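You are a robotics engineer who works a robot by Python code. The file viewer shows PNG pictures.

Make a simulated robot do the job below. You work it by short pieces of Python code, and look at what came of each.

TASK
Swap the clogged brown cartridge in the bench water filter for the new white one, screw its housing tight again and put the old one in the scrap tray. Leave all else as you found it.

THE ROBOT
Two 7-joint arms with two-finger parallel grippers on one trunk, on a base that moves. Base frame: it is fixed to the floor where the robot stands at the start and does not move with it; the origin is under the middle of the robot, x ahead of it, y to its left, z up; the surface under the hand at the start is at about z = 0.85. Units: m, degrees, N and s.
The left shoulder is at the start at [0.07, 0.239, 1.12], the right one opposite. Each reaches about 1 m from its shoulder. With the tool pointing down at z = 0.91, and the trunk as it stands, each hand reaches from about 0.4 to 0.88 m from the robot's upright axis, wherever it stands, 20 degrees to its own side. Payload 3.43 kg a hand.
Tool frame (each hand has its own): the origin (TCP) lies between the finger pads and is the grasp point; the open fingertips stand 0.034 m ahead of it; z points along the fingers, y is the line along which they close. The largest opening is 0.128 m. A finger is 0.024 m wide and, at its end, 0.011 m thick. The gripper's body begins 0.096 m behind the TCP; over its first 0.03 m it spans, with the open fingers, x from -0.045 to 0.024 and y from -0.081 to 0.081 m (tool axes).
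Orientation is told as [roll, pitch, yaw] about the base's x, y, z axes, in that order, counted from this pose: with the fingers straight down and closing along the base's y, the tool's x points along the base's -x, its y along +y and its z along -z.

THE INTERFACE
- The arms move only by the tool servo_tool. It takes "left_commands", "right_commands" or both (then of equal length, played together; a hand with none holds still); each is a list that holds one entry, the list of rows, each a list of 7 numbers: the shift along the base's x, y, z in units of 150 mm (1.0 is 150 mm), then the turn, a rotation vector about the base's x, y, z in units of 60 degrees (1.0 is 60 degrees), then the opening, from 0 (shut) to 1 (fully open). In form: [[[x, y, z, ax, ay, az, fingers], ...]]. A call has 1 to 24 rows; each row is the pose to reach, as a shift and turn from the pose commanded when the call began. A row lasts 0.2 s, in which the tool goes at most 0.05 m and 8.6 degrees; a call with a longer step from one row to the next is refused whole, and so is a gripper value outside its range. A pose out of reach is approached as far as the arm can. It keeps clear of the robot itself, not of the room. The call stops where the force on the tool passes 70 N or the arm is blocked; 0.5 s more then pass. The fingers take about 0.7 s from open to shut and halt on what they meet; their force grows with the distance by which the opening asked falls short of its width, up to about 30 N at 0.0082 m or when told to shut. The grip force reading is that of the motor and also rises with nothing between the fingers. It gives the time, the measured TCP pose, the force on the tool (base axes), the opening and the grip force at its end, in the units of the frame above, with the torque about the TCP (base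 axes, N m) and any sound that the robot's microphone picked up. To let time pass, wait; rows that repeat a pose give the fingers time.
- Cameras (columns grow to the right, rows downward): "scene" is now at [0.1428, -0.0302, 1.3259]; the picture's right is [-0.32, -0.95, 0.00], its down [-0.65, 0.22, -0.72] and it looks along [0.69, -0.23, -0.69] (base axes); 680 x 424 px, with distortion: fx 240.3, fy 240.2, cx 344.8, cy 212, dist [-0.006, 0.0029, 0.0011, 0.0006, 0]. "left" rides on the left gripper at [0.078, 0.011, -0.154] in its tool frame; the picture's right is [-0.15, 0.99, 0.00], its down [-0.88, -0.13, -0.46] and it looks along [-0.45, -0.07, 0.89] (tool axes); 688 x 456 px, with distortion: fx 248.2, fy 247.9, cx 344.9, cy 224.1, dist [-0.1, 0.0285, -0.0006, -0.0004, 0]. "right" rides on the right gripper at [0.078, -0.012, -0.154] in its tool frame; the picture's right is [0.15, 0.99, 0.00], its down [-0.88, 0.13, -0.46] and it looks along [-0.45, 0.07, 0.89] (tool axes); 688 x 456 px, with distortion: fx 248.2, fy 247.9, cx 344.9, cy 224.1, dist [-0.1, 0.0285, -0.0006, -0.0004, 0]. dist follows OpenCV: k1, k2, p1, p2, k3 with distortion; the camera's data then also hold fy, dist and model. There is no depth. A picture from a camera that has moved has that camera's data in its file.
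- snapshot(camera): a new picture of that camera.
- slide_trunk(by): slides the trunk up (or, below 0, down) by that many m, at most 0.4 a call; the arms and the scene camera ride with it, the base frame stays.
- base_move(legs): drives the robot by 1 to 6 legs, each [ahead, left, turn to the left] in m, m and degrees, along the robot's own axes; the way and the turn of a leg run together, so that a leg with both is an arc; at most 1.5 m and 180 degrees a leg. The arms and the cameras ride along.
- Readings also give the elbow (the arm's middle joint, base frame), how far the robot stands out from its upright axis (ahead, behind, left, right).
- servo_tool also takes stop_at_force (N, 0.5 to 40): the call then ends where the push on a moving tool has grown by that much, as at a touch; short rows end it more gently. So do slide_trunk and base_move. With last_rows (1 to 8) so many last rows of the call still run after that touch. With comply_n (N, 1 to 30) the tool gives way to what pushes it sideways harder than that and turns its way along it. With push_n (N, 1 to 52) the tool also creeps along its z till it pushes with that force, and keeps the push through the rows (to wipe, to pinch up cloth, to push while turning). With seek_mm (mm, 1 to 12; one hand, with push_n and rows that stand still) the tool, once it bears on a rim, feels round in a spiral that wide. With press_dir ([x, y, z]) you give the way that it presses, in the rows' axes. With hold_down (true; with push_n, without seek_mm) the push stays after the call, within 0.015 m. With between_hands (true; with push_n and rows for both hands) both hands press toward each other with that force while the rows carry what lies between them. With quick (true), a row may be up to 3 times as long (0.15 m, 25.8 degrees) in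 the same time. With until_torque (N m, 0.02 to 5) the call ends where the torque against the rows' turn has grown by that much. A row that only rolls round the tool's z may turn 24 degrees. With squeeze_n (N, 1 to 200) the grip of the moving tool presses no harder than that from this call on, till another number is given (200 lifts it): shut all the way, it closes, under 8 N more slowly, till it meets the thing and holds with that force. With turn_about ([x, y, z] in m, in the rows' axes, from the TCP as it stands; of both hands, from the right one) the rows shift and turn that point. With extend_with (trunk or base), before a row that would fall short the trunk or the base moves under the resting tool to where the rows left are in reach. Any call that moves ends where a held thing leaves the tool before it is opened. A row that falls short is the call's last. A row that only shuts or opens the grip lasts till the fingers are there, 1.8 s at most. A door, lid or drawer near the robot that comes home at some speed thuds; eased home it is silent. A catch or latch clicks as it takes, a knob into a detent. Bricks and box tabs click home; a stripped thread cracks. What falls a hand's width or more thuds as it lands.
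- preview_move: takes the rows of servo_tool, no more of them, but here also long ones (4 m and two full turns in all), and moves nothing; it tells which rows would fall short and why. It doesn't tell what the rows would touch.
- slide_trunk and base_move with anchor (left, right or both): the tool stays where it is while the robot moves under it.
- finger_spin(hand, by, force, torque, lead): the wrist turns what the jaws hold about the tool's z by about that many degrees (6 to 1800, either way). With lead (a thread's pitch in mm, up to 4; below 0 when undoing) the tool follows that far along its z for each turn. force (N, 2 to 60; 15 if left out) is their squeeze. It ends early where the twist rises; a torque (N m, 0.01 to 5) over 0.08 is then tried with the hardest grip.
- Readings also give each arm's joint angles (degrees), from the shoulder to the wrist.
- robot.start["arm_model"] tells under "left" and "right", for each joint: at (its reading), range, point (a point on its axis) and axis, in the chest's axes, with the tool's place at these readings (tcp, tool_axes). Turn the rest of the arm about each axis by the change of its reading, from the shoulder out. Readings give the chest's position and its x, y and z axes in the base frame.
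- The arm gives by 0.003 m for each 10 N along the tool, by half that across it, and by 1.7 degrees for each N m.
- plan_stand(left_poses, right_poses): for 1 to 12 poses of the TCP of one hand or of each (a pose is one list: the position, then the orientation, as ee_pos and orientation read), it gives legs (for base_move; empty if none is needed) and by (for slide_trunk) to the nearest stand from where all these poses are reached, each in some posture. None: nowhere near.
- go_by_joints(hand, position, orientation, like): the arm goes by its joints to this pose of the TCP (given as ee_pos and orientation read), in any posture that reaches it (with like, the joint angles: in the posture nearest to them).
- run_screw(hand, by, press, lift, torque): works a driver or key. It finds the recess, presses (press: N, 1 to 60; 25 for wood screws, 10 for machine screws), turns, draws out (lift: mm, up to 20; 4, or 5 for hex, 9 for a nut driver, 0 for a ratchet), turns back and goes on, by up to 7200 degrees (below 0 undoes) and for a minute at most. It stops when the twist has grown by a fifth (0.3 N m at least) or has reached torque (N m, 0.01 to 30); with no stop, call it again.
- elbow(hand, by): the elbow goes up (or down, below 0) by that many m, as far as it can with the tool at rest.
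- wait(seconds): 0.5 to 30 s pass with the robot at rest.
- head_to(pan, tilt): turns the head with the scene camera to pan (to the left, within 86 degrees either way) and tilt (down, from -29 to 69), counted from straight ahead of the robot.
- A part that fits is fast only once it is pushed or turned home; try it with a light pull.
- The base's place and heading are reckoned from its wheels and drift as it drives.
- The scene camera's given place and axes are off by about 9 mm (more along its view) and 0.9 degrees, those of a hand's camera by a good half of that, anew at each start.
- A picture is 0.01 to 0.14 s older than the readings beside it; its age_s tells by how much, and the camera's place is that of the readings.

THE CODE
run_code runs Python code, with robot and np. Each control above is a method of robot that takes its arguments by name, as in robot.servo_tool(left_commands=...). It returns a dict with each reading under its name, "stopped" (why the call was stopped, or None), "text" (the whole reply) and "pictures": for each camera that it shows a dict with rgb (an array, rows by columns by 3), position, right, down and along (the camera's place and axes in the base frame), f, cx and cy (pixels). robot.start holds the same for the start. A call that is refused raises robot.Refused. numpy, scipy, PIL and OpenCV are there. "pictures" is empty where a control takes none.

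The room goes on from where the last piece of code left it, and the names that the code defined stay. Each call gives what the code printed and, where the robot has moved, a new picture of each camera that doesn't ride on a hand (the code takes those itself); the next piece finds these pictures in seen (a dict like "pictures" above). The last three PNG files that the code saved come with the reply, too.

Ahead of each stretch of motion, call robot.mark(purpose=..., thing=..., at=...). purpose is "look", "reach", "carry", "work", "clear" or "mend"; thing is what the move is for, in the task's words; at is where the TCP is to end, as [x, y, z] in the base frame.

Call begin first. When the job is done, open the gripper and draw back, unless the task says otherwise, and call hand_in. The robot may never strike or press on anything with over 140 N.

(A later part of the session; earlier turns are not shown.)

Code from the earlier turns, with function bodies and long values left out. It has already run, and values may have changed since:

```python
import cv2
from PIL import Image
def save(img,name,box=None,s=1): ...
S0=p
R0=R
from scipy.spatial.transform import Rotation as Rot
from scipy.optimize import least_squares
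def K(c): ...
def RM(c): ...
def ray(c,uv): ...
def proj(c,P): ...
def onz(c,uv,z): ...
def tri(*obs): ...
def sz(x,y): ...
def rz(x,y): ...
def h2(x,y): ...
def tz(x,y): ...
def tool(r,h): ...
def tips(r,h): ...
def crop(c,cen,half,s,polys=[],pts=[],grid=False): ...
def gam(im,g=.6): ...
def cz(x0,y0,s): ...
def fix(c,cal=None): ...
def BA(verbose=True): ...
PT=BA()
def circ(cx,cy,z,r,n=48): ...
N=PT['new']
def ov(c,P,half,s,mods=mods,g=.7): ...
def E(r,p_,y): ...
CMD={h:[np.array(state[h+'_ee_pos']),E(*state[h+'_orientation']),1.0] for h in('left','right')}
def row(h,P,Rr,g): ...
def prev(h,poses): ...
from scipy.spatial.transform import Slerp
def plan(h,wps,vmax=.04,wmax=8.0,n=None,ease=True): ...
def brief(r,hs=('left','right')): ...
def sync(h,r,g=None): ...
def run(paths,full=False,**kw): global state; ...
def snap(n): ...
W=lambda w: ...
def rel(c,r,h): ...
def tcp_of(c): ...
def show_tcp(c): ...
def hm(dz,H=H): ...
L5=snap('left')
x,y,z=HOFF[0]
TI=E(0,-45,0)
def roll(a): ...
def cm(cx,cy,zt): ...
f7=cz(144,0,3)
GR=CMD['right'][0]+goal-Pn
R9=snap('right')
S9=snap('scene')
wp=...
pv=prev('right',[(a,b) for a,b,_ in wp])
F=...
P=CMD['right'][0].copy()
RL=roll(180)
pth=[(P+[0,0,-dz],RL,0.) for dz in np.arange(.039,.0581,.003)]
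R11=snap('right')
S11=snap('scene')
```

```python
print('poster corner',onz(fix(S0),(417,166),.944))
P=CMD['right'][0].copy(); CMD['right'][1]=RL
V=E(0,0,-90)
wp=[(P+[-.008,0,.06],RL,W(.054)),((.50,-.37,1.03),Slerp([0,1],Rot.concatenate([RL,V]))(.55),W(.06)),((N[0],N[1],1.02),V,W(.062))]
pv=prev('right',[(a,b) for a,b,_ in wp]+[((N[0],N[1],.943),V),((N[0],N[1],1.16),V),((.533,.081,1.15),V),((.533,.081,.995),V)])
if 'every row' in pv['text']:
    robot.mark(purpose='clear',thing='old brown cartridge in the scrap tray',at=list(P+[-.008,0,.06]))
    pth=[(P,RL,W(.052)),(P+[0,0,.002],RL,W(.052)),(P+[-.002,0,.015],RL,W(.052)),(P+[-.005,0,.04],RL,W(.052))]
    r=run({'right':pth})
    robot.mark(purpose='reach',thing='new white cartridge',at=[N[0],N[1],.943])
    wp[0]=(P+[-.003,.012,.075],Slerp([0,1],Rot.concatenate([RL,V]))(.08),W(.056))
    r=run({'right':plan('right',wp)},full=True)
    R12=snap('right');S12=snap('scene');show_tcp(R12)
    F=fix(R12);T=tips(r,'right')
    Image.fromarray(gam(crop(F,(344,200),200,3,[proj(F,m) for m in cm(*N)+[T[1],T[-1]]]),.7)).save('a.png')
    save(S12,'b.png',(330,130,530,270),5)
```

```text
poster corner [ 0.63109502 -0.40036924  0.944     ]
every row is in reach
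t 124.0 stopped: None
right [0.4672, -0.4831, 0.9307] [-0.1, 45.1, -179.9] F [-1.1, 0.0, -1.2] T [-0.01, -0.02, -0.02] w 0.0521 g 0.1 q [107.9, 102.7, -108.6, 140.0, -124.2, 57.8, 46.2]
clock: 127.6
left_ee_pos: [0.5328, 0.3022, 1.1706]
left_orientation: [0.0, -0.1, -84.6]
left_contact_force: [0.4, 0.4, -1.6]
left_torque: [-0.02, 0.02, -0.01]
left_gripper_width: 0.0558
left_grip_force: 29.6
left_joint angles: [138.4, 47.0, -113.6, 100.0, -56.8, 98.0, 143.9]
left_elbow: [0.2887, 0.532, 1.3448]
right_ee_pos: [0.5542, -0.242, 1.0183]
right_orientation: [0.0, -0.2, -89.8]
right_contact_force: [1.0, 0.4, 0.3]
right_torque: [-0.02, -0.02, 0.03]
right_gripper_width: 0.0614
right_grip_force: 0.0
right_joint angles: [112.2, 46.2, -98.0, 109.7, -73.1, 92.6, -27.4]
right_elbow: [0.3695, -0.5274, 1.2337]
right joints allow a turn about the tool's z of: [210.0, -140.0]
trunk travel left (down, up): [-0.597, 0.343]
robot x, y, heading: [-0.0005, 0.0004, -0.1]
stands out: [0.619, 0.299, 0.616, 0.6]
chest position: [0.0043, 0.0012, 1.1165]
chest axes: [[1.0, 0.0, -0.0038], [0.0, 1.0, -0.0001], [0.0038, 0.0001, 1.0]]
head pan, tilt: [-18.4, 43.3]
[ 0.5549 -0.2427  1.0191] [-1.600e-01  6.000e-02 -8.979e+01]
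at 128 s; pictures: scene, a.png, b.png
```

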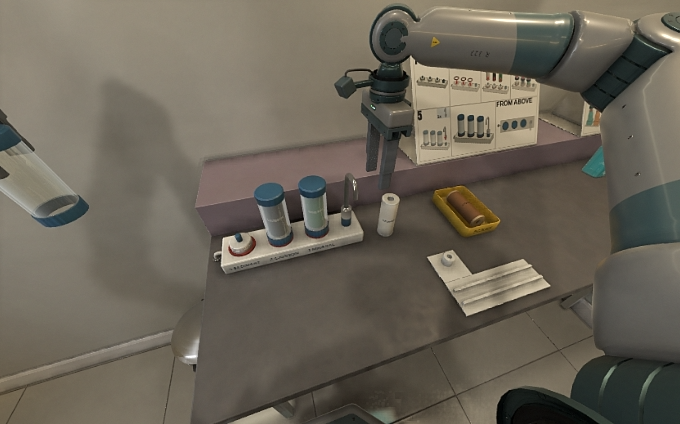

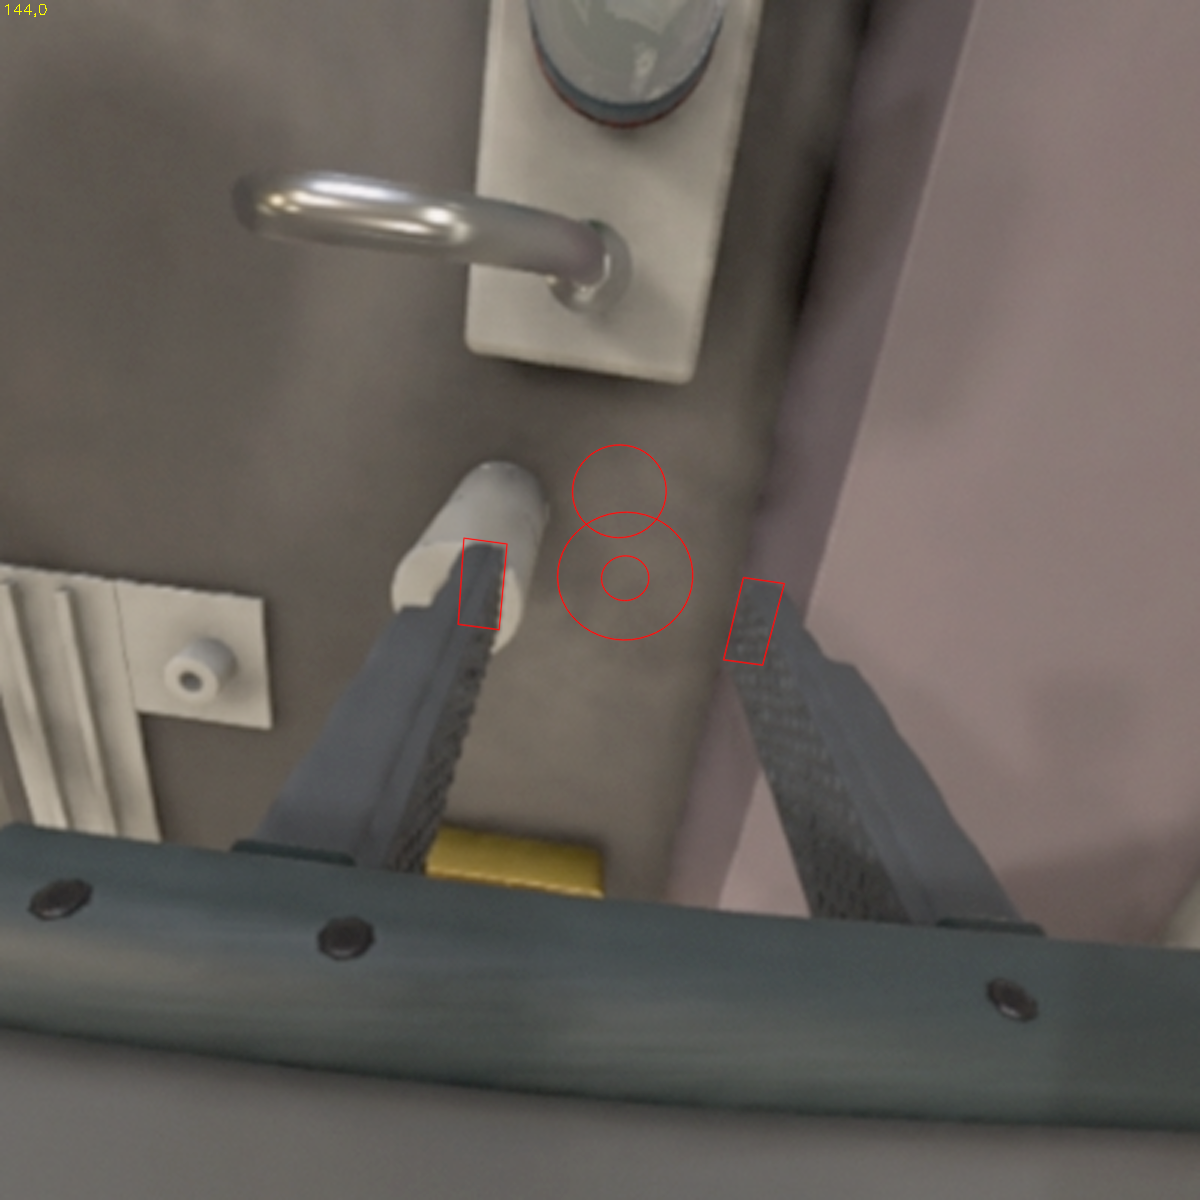

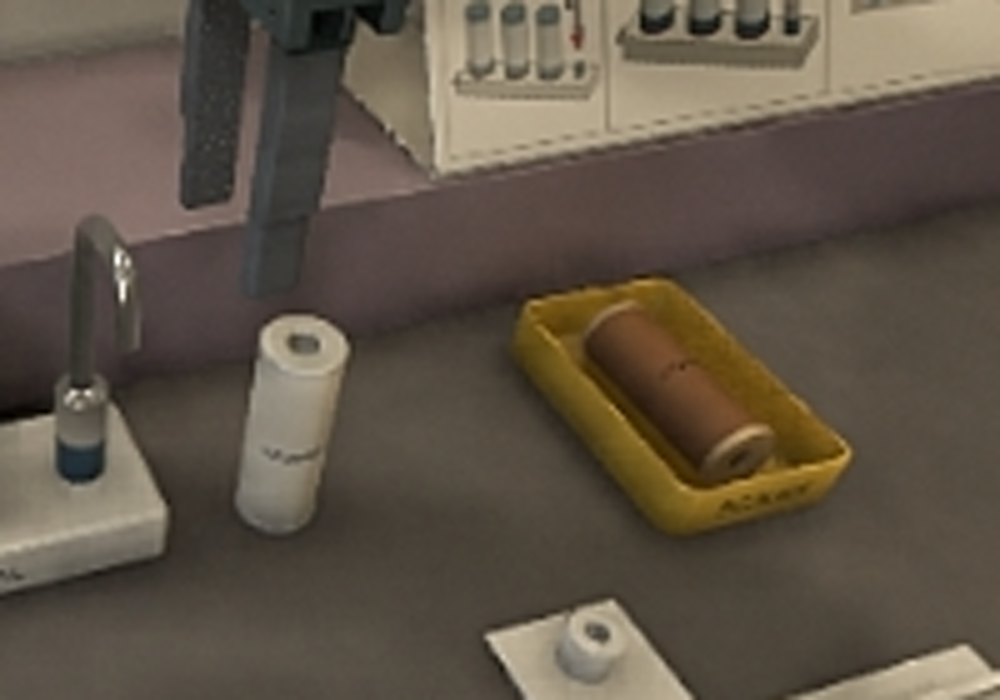

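```python
R13=snap('right');S13=snap('scene')
fs=cz(330,130,5)
print('scene top',onz(fix(S12),fs(304,343),.958))
N2=onz(fix(S12),fs(304,343),.958)
m=[circ(N2[0],N2[1],.958,.02),circ(N2[0],N2[1],.958,.007),circ(N2[0],N2[1],.85,.02)]
Image.fromarray(np.hstack([ov(S13,[N2[0],N2[1],.9],36,10,m),ov(R13,[N2[0],N2[1],.92],45,8,m)])).save('a.png')
save(np.hstack([c['rgb'][160:260,330:420] for c in(S0,S11,S12,S13)]),'b.png',None,4)
```

```text
scene top [ 0.50847518 -0.25800223  0.958     ]
at 128 s; pictures: a.png, b.png
```

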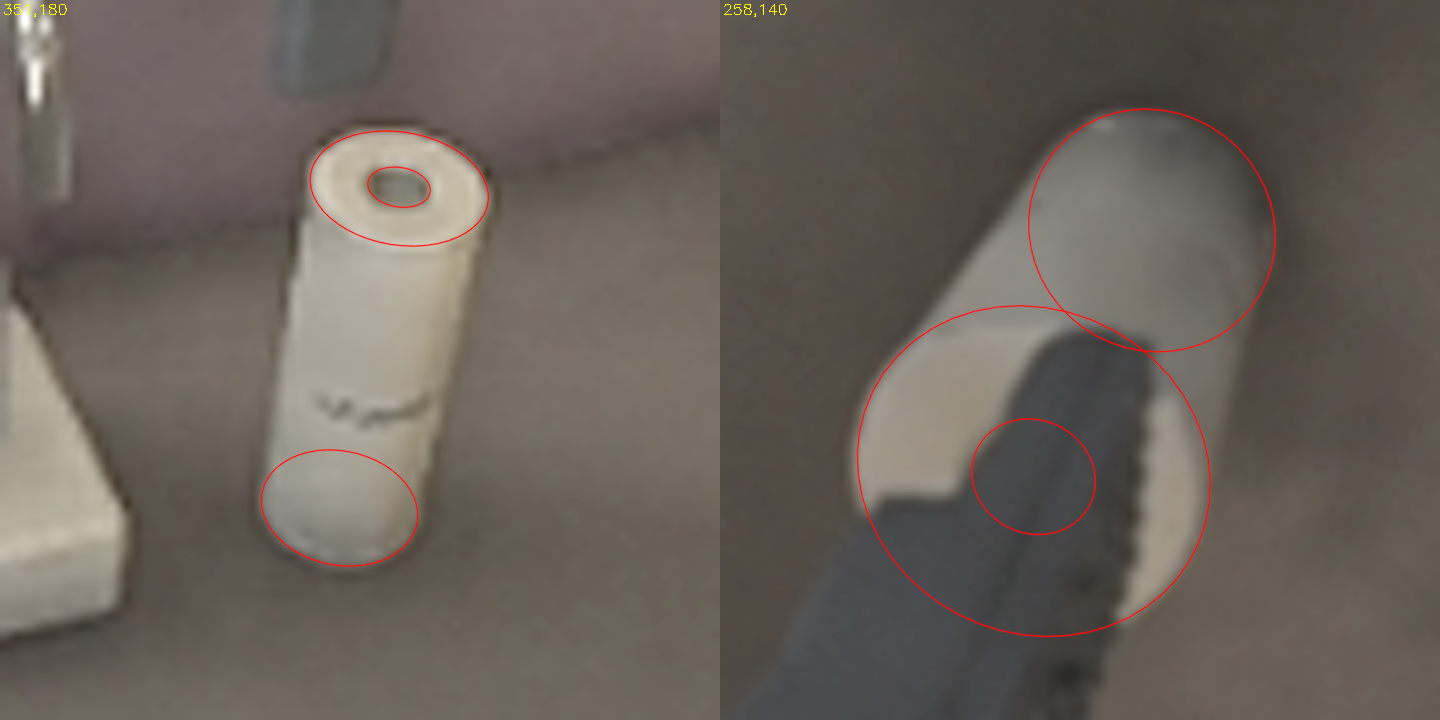

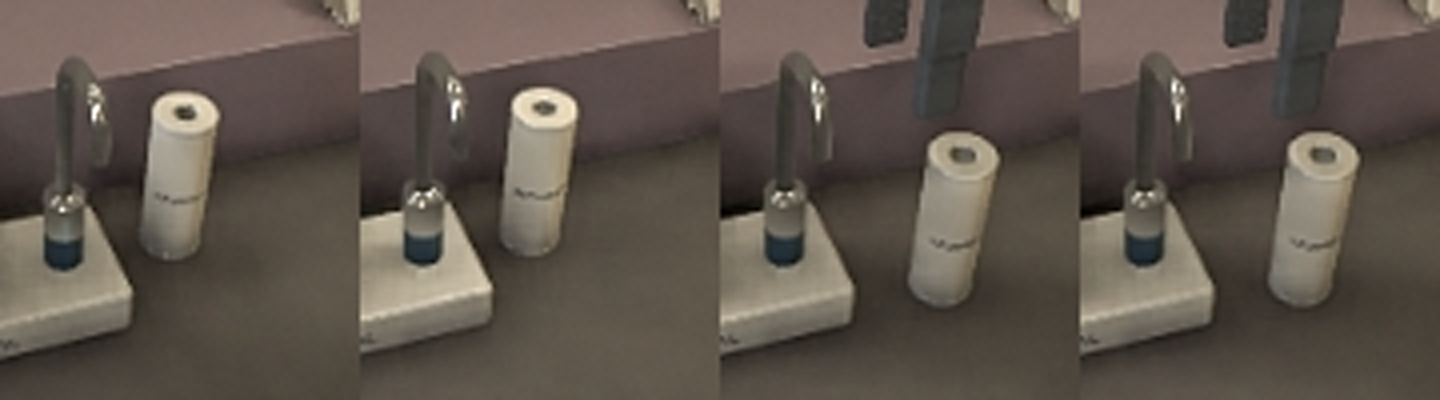

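```python
Pn,_=tcp_of(R13); off=CMD['right'][0]-Pn; print(off)
goal=np.array([.508,-.2585,.945])
robot.mark(purpose='reach',thing='new white cartridge',at=list(goal))
GN=goal+off
r=run({'right':plan('right',[(GN+[0,0,.062],V,W(.064)),(GN,V,W(.058))],vmax=.025)})
R14=snap('right');S14=snap('scene');show_tcp(R14)
Pn,Rn=tcp_of(R14)
m=[circ(Pn[0],Pn[1],.96,.02),circ(Pn[0],Pn[1],.96,.007),circ(Pn[0],Pn[1],.85,.02)]
Image.fromarray(np.hstack([ov(S14,[Pn[0],Pn[1],.92],36,10,m),ov(R14,[Pn[0],Pn[1],.93],72,5,m)])).save('a.png')
```

```text
[ 0.00173715 -0.00145176  0.00094339]
t 129.6 stopped: None
right [0.507, -0.2583, 0.9458] [0.0, -0.3, -89.8] F [0.0, -0.5, -0.4] T [0.0, -0.02, -0.01] w 0.0588 g 0.0 q [106.9, 52.2, -100.6, 121.6, -80.1, 87.2, -22.0]
[ 0.5066 -0.2603  0.9449] [-1.000e-02 -2.000e-02 -8.976e+01]
at 130 s; pictures: scene, a.png
```

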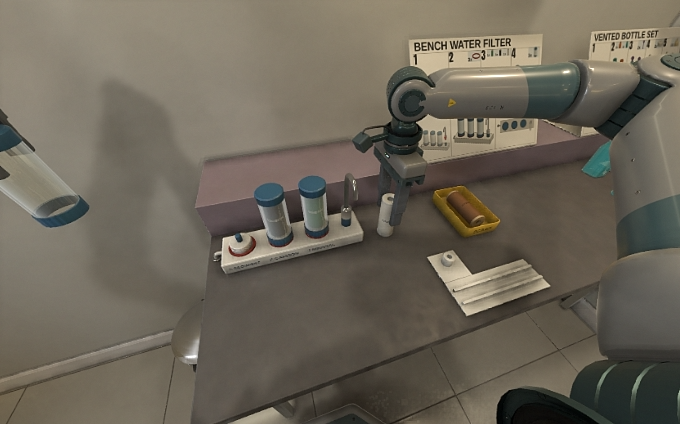

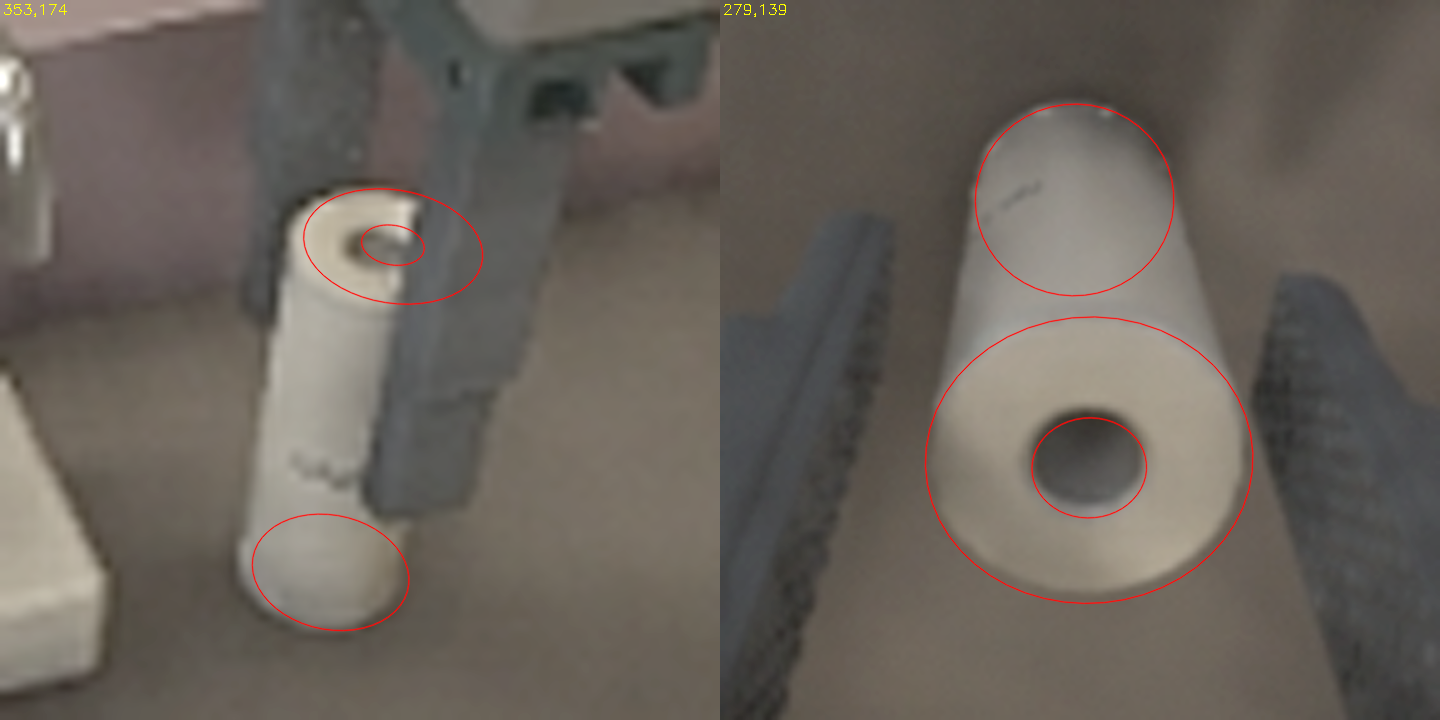

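```python
fs9=cz(190,170,7)
print('boss centre',tri((fix(S9),fs9(353,493)),(fix(R9),f7(667,203))),'spigot tip',tri((fix(S9),fs9(341,456)),(fix(R9),f7(663,245))))
GN=GN+[0,.001,0]
r=run({'right':[(GN,V,0.),(GN,V,0.)]},squeeze_n=30)
R15=snap('right')
if .035<r['right_gripper_width']<.042:
    robot.mark(purpose='carry',thing='new white cartridge (onto the spigot)',at=[.533,.081,.998])
    hov=np.array([.5345,.081,1.038])
    wp=[(GN+[0,0,.17],V,0.),(GN+[.006,.05,.212],V,0.),((.528,-.05,1.158),V,0.),((.5345,.066,1.14),V,0.),((.5345,.081,1.10),V,0.),(hov,V,0.)]
    pth=plan('right',wp,vmax=.035)
    print(len(pth),[q[0].round(3).tolist() for q in pth])
    r=run({'right':pth},full=True)
    R16=snap('right');S16=snap('scene');show_tcp(R16)
    save(np.hstack([R15['rgb'][110:290,270:430],R16['rgb'][110:290,270:430]]),'a.png',None,5)
    save(S16,'b.png',(190,170,330,290),7)
```

```text
boss centre (array([0.5258, 0.0802, 0.9115]), [np.float64(0.6), np.float64(0.6)]) spigot tip (array([0.5319, 0.0807, 0.9223]), [np.float64(0.7), np.float64(0.7)])
t 130.6 stopped: None
right [0.508, -0.2571, 0.9435] [-0.1, -0.2, -89.8] F [-0.3, -0.2, 0.7] T [0.03, 0.01, 0.01] w 0.0388 g 30.2 q [106.8, 52.0, -100.6, 121.4, -80.0, 87.2, -22.0]
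20 [[0.51, -0.259, 0.967], [0.51, -0.259, 1.005], [0.51, -0.259, 1.04], [0.51, -0.259, 1.072], [0.51, -0.259, 1.1], [0.51, -0.255, 1.127], [0.514, -0.227, 1.153], [0.517, -0.196, 1.158], [0.52, -0.164, 1.158], [0.522, -0.131, 1.158], [0.525, -0.096, 1.158], [0.527, -0.061, 1.158], [0.53, -0.026, 1.157], [0.532, 0.012, 1.154], [0.534, 0.046, 1.148], [0.534, 0.068, 1.138], [0.534, 0.081, 1.105], [0.534, 0.081, 1.072], [0.534, 0.081, 1.048], [0.534, 0.081, 1.038]]
clock: 135.9
left_ee_pos: [0.5334, 0.3021, 1.1704]
left_orientation: [0.0, -0.2, -84.6]
left_contact_force: [-1.2, -0.3, -0.4]
left_torque: [0.02, -0.02, 0.01]
left_gripper_width: 0.0558
left_grip_force: 29.3
left_joint angles: [138.4, 46.9, -113.6, 100.0, -56.7, 97.9, 144.0]
left_elbow: [0.2908, 0.5322, 1.3424]
right_ee_pos: [0.5307, 0.0815, 1.0372]
right_orientation: [-0.1, -0.3, -89.8]
right_contact_force: [0.3, 0.3, -0.5]
right_torque: [-0.03, -0.01, 0.0]
right_gripper_width: 0.0388
right_grip_force: 29.8
right_joint angles: [114.4, 5.7, -96.8, 92.5, -66.0, 85.3, -6.0]
right_elbow: [0.4639, -0.25, 1.2937]
right joints allow a turn about the tool's z of: [220.0, -170.0]
trunk travel left (down, up): [-0.597, 0.343]
robot x, y, heading: [-0.0005, 0.0004, -0.1]
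stands out: [0.6, 0.299, 0.618, 0.314]
chest position: [0.0052, 0.0021, 1.1164]
chest axes: [[1.0, 0.0, -0.0041], [0.0, 1.0, -0.0014], [0.0041, 0.0014, 1.0]]
head pan, tilt: [-18.4, 43.3]
[0.5321 0.0806 1.0367] [-1.000e-01 -6.000e-02 -8.979e+01]
at 136 s; pictures: scene, a.png, b.png
```

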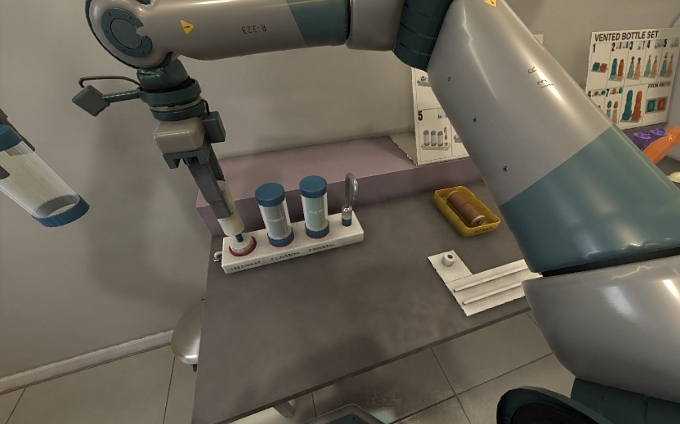

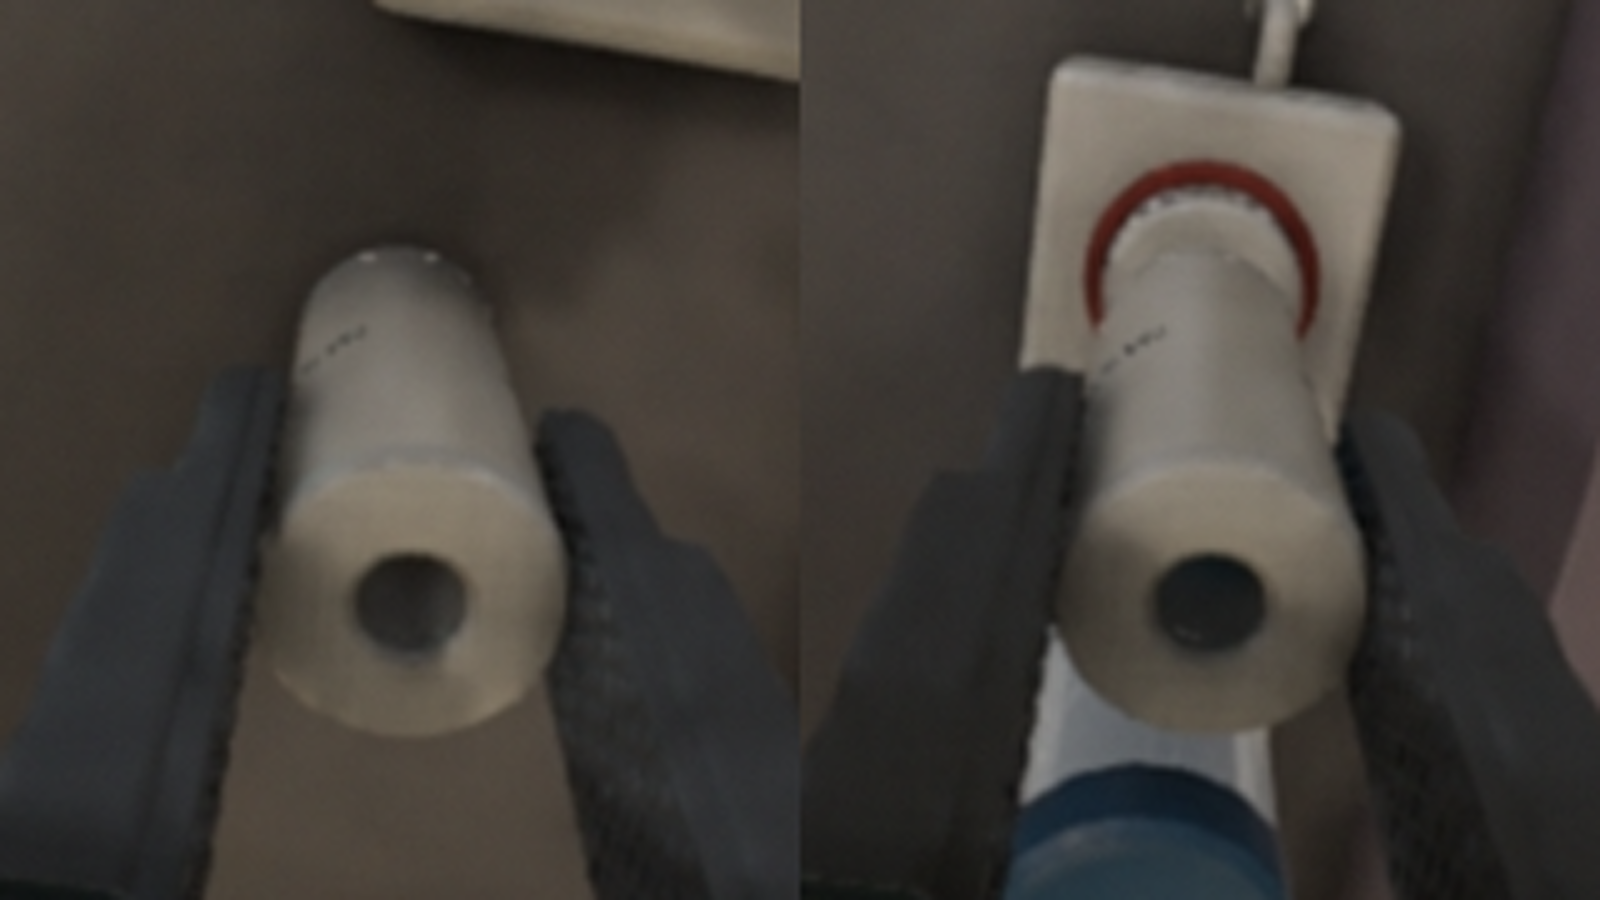

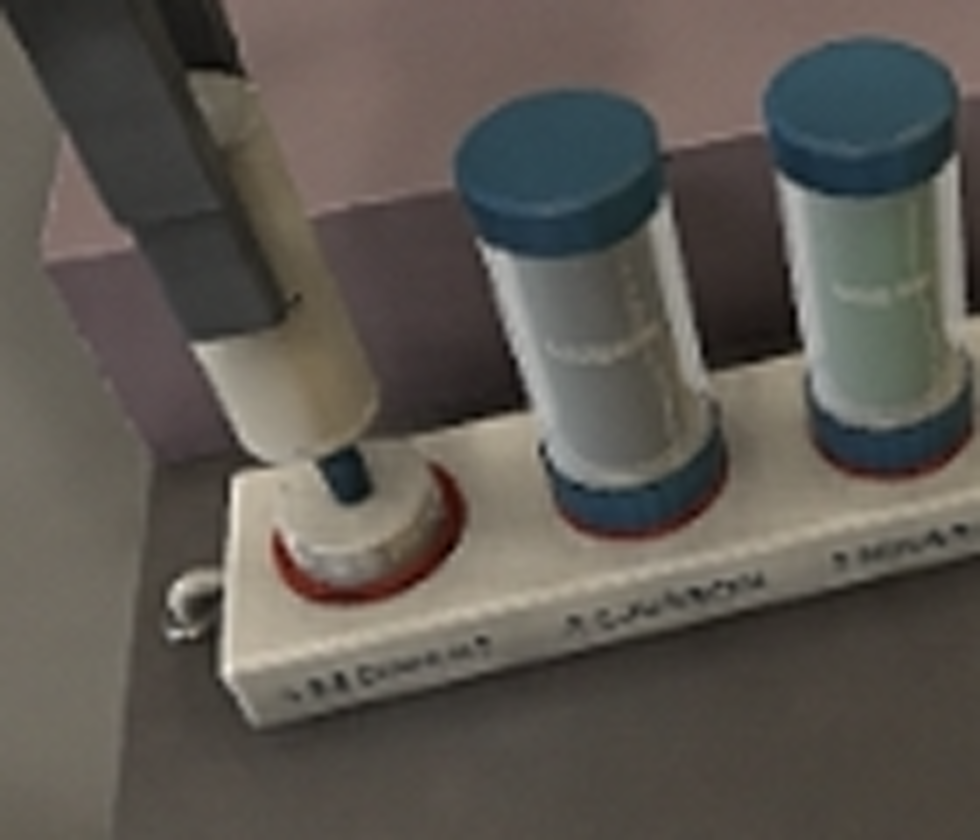

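```python
def fitc(c,uvs,z,rad=None):
    Q=np.array([onz(fix(c),u,z) for u in uvs])[:,:2]
    s=least_squares(lambda x:np.linalg.norm(Q-x[:2],axis=1)-(rad or x[2]),np.r_[Q.mean(0),.02]); return s.x.round(4),round(np.abs(s.fun).max()*1000,2)
def edge(c,cen,z,rad,angs,score,span=.004):
    F=fix(c); im=score(c['rgb'].astype(np.float32)); out=[]
    rs=np.linspace(rad-span,rad+span,41)
    for a in np.radians(angs):
        u=proj(F,np.c_[cen[0]+rs*np.cos(a),cen[1]+rs*np.sin(a),np.full(41,z)]).astype(np.float32)
        v=cv2.remap(im,u[:,0][None],u[:,1][None],cv2.INTER_CUBIC)[0]
        g=-np.gradient(cv2.GaussianBlur(v[None],(0,0),2)[0]); out.append(u[3+np.argmax(g[3:-3])].astype(float))
    return out
dark=lambda im:-im[...,1]
lum=lambda im:im.mean(2)
e1=edge(R16,(.533,.081),.883,.029,np.arange(-10,191,10),dark); print('ring R',fitc(R16,e1,.883))
e2=edge(S16,(.533,.081),.883,.029,np.arange(100,290,10),dark); print('ring S',fitc(S16,e2,.883))
e2b=edge(R9,(.533,.081),.883,.029,np.arange(90,271,10),dark); print('ring R9',fitc(R9,e2b,.883))
Pn,_=tcp_of(R16); P15,_=tcp_of(R15); zb=Pn[2]-(P15[2]-.85); print(Pn,P15,zb)
e3=edge(R15,P15[:2],.851,.02,np.arange(20,161,10),lum); print('foot at pick',fitc(R15,e3,.851),fitc(R15,e3,.851,.02))
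print('foot now',fitc(R16,e3,zb+.001,.02),'top',onz(fix(R16),cz(270,110,5)(411,604),zb+.11))
e4=edge(S16,Pn[:2],zb,.02,np.arange(120,270,10),lum); print('foot S',fitc(S16,e4,zb,.02))
m=[circ(Pn[0],Pn[1],zb,.02),circ(Pn[0],Pn[1],.883,.029),circ(Pn[0],Pn[1],.903,.0225),circ(Pn[0],Pn[1],.903,.006)]
Image.fromarray(np.hstack([ov(S16,[Pn[0],Pn[1],.91],24,15,m),ov(R16,[Pn[0],Pn[1],.91],36,10,m)])).save('a.png')
```

```text
ring R (array([0.5335, 0.0797, 0.0289]), np.float64(0.42))
ring S (array([0.5325, 0.0819, 0.0289]), np.float64(0.51))
ring R9 (array([0.5347, 0.0805, 0.029 ]), np.float64(0.37))
[0.53212043 0.08064004 1.03674198] [ 0.5072676  -0.25856425  0.94414441] 0.9425975776913565
foot at pick (array([ 0.5057, -0.2571,  0.019 ]), np.float64(2.01)) (array([ 0.5056, -0.2583,  0.02  ]), np.float64(2.1))
foot now (array([0.5305, 0.0808, 0.02  ]), np.float64(2.1)) top [0.53151346 0.08231714 1.05259758]
foot S (array([0.5321, 0.0835, 0.02  ]), np.float64(4.18))
at 136 s; pictures: a.png
```

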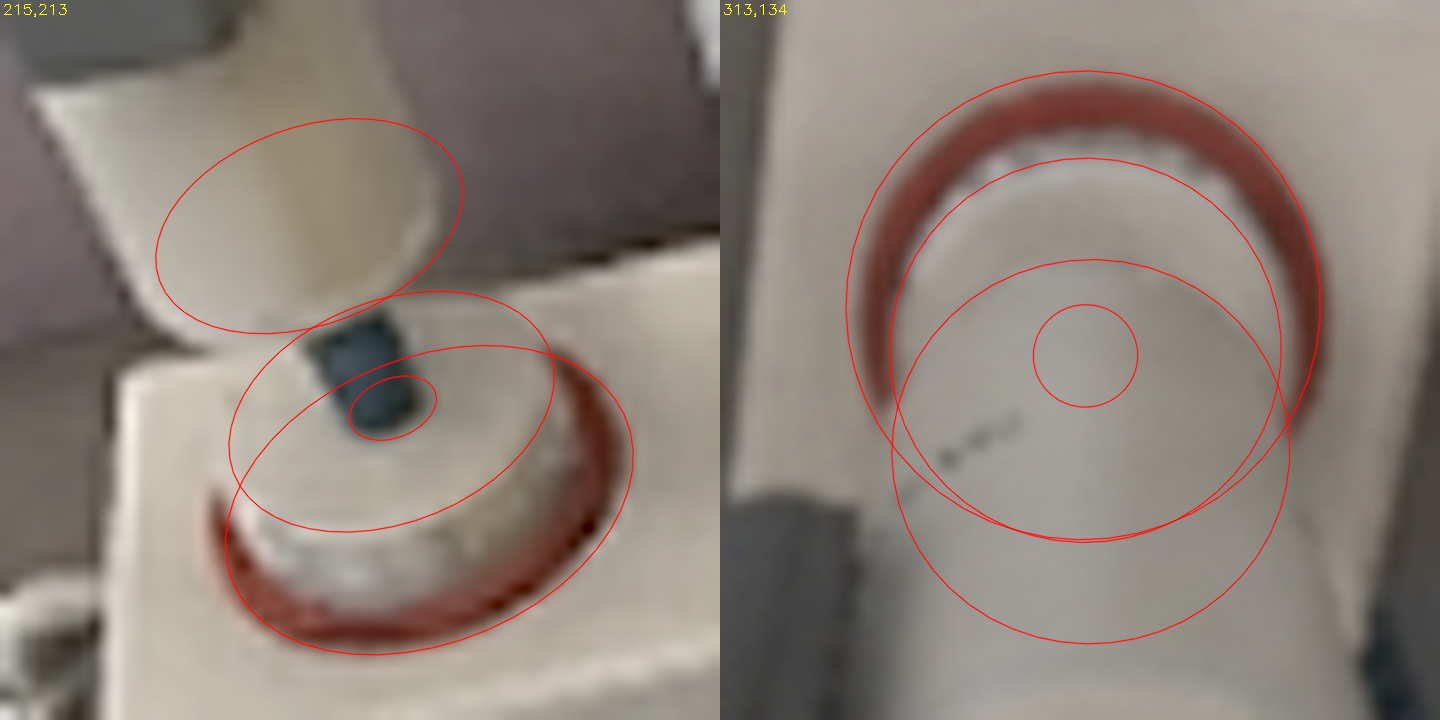

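```python
P=CMD['right'][0]+[.002,-.0016,0]
pth=[(P+[0,0,-dz],V,0.) for dz in np.arange(.004,.0481,.004)]
r=run({'right':pth},stop_at_force=10,full=True)
R17=snap('right');S17=snap('scene');show_tcp(R17)
Image.fromarray(np.hstack([ov(S17,[Pn[0],Pn[1],.91],24,15,[]),ov(R17,[Pn[0],Pn[1],.91],45,8,[])])).save('a.png')
```

```text
clock: 138.9
left_ee_pos: [0.5337, 0.3025, 1.17]
left_orientation: [-0.1, -0.2, -84.6]
left_contact_force: [0.5, 0.0, -1.0]
left_torque: [-0.02, -0.02, -0.01]
left_gripper_width: 0.0558
left_grip_force: 29.4
left_joint angles: [138.4, 46.9, -113.6, 99.9, -56.7, 97.9, 144.0]
left_elbow: [0.2908, 0.5322, 1.3424]
right_ee_pos: [0.5342, 0.081, 0.9985]
right_orientation: [-0.4, -0.3, -89.8]
right_contact_force: [-1.3, -0.2, 0.8]
right_torque: [-0.01, 0.09, -0.02]
right_gripper_width: 0.0388
right_grip_force: 30.3
right_joint angles: [111.4, 5.9, -98.6, 93.9, -68.9, 83.0, -5.1]
right_elbow: [0.4732, -0.2485, 1.2687]
right joints allow a turn about the tool's z of: [210.0, -170.0]
trunk travel left (down, up): [-0.597, 0.343]
robot x, y, heading: [-0.0005, 0.0004, -0.1]
stands out: [0.6, 0.299, 0.618, 0.315]
chest position: [0.0051, 0.0023, 1.1161]
chest axes: [[1.0, 0.0, -0.004], [0.0, 1.0, -0.0016], [0.004, 0.0016, 1.0]]
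head pan, tilt: [-18.4, 43.3]
stopped in row 12 (right hand): the force on the tool changed by as much as was asked; the commanded pose now lies on the row's line, as far along as the tool got
[0.5349 0.0799 0.9985] [ -0.43  -0.09 -89.82]
at 139 s; pictures: scene, a.png
```

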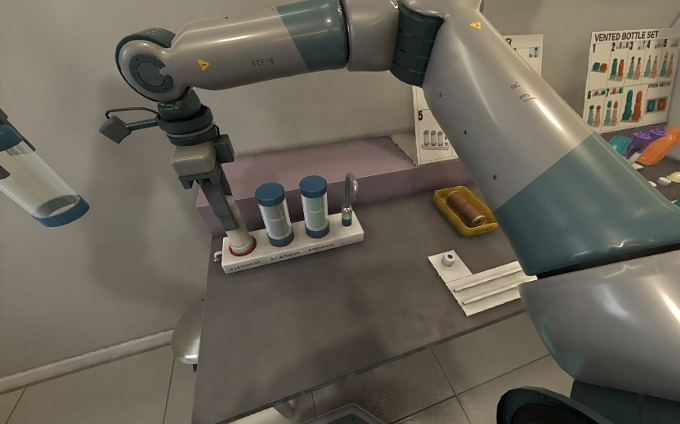

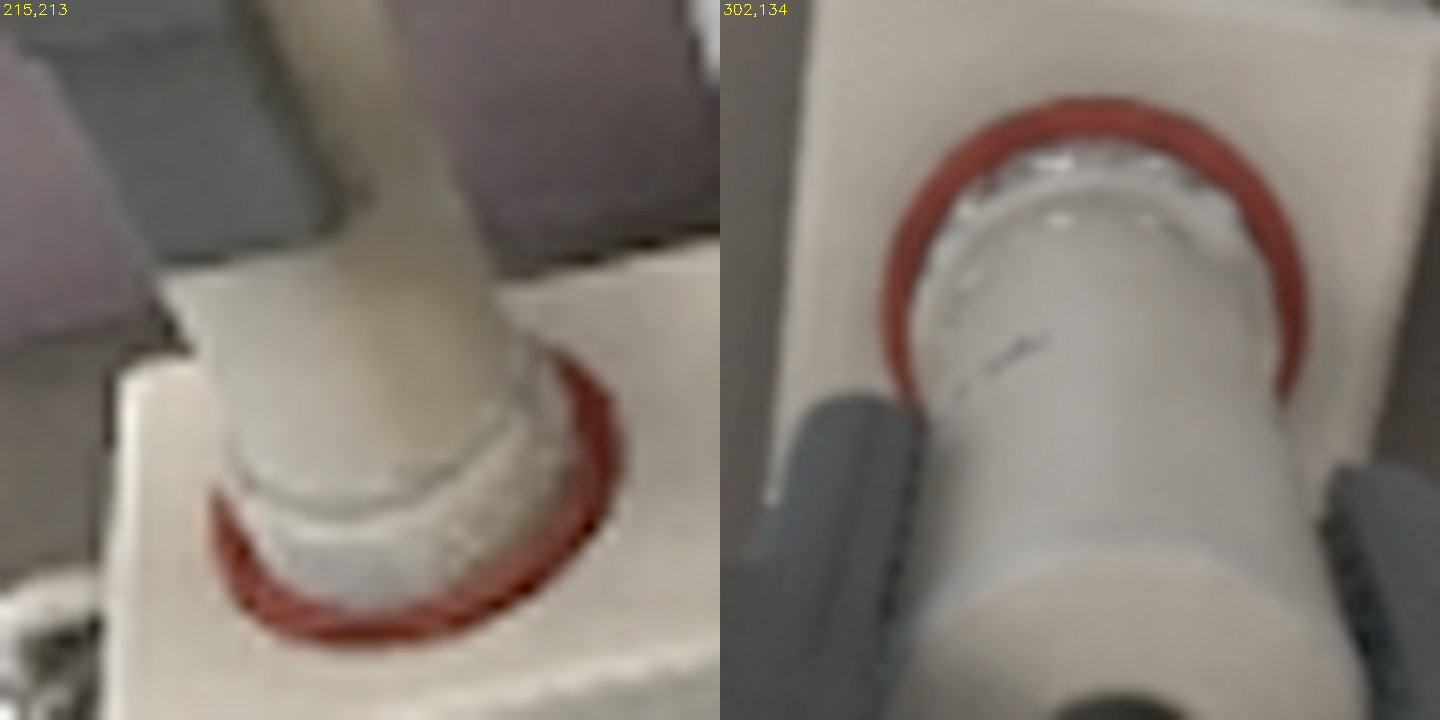

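```python
robot.mark(purpose='work',thing='new white cartridge (press it home)',at=[.534,.081,.997])
cur=CMD['right']
r=run({'right':[(cur[0].copy(),cur[1],0.)]*6},push_n=20,full=True)
R18=snap('right');S18=snap('scene');show_tcp(R18)
save(np.hstack([R17['rgb'][110:290,270:430],R18['rgb'][110:290,270:430]]),'a.png',None,5)
```

```text
clock: 140.4
left_ee_pos: [0.532, 0.3028, 1.17]
left_orientation: [0.0, -0.2, -84.6]
left_contact_force: [0.2, 0.0, -2.1]
left_mean force: [-0.26, -0.22, -0.73]
left_torque: [0.01, 0.02, -0.02]
left_gripper_width: 0.0558
left_grip_force: 30.0
left_joint angles: [138.2, 46.9, -113.7, 99.9, -56.8, 97.9, 143.9]
left_elbow: [0.2908, 0.5322, 1.3424]
right_ee_pos: [0.5337, 0.0809, 0.9983]
right_orientation: [0.0, -0.1, -89.7]
right_contact_force: [-2.2, -0.8, 18.1]
right_mean force: [-1.91, -0.95, 15.63]
right_torque: [0.04, 0.07, 0.03]
right_gripper_width: 0.0388
right_grip_force: 30.1
right_joint angles: [111.2, 6.0, -98.6, 94.0, -69.3, 82.7, -5.1]
right_elbow: [0.4722, -0.2526, 1.2669]
right joints allow a turn about the tool's z of: [210.0, -170.0]
trunk travel left (down, up): [-0.597, 0.343]
robot x, y, heading: [-0.0005, 0.0004, -0.1]
stands out: [0.599, 0.299, 0.617, 0.315]
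chest position: [0.0024, 0.0003, 1.1157]
chest axes: [[1.0, 0.0, -0.0022], [0.0, 1.0, -0.0011], [0.0022, 0.0011, 1.0]]
head pan, tilt: [-18.4, 43.3]
[0.534  0.08   0.9985] [ -0.22   0.15 -89.65]
at 140 s; pictures: scene, a.png
```

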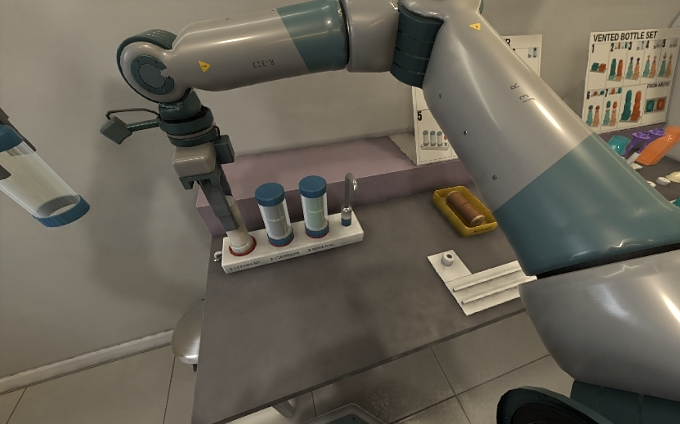

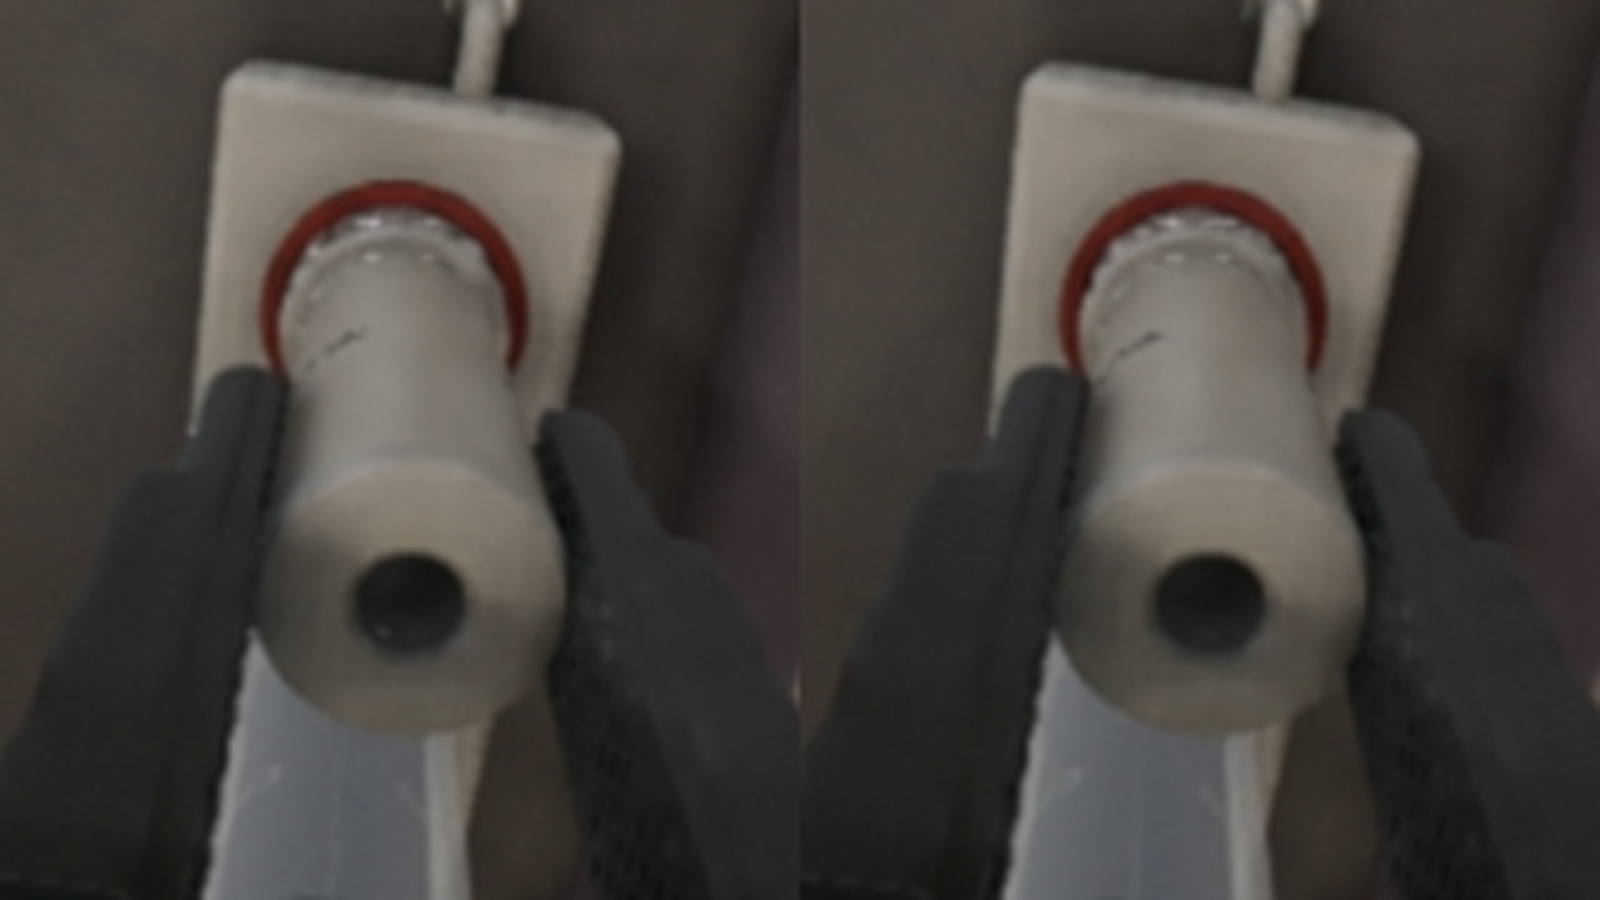

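```python
robot.mark(purpose='clear',thing='new white cartridge',at=[.50,-.33,1.15])
P=CMD['right'][0].copy(); Vr=CMD['right'][1]
pth=[(P+[0,0,.002],Vr,W(.06)),(P+[0,0,.004],Vr,W(.066)),(P+[0,0,.02],Vr,W(.07)),(P+[0,0,.05],Vr,W(.07)),(P+[0,0,.085],Vr,W(.07)),(P+[0,-.012,.115],Vr,W(.07)),(P+[-.002,-.045,.135],Vr,W(.07)),(P+[-.004,-.085,.145],Vr,W(.07))]
r=run({'right':pth})
robot.mark(purpose='carry',thing='housing (back over the new cartridge)',at=[x,y,z])
pr=plan('right',[((.50,-.33,1.15),V,1.0)])
pl=plan('left',[((x,y,z+.136),E(0,0,-85),0.)],n=len(pr))
r=run({'left':pl,'right':pr},full=True)
L19=snap('left');S19=snap('scene');R19=snap('right');show_tcp(L19)
save(np.hstack([L5['rgb'][100:300,270:430],L19['rgb'][100:300,270:430]]),'a.png',None,5)
save(S19,'b.png',(150,110,330,290),6)
save(R19,'c.png',None,2)
```

```text
t 142.7 stopped: None
right [0.5336, -0.0039, 1.1369] [-0.2, -0.1, -89.8] F [-0.5, 0.3, -0.1] T [0.0, 0.0, -0.01] w 0.0697 g 0.0 q [120.7, 16.0, -91.8, 93.4, -60.1, 94.8, -12.1]
clock: 146.3
left_ee_pos: [0.5331, 0.0822, 1.1633]
left_orientation: [0.0, -0.1, -84.6]
left_contact_force: [0.3, 0.4, 0.2]
left_torque: [-0.02, -0.02, 0.0]
left_gripper_width: 0.0558
left_grip_force: 29.7
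left_joint angles: [134.7, 23.3, -108.8, 96.7, -49.8, 87.4, 160.9]
left_elbow: [0.3662, 0.3787, 1.3965]
right_ee_pos: [0.5009, -0.3291, 1.1411]
right_orientation: [0.0, 0.0, -90.2]
right_contact_force: [0.1, 0.3, 0.0]
right_torque: [0.02, -0.01, 0.0]
right_gripper_width: 0.1269
right_grip_force: 0.0
right_joint angles: [124.9, 55.6, -94.3, 107.9, -63.4, 106.8, -34.2]
right_elbow: [0.2929, -0.5742, 1.2712]
left joints allow a turn about the tool's z of: [340.0, -40.0]
right joints allow a turn about the tool's z of: [220.0, -140.0]
trunk travel left (down, up): [-0.597, 0.343]
robot x, y, heading: [-0.0005, 0.0004, -0.1]
stands out: [0.6, 0.299, 0.456, 0.651]
chest position: [0.0045, -0.0005, 1.1168]
chest axes: [[1.0, 0.0, -0.0037], [0.0, 1.0, 0.0009], [0.0037, -0.0009, 1.0]]
head pan, tilt: [-18.4, 43.3]
[0.5341 0.0818 1.1633] [-7.000e-02 -1.000e-02 -8.494e+01]
at 146 s; pictures: scene, a.png, b.png, c.png
```

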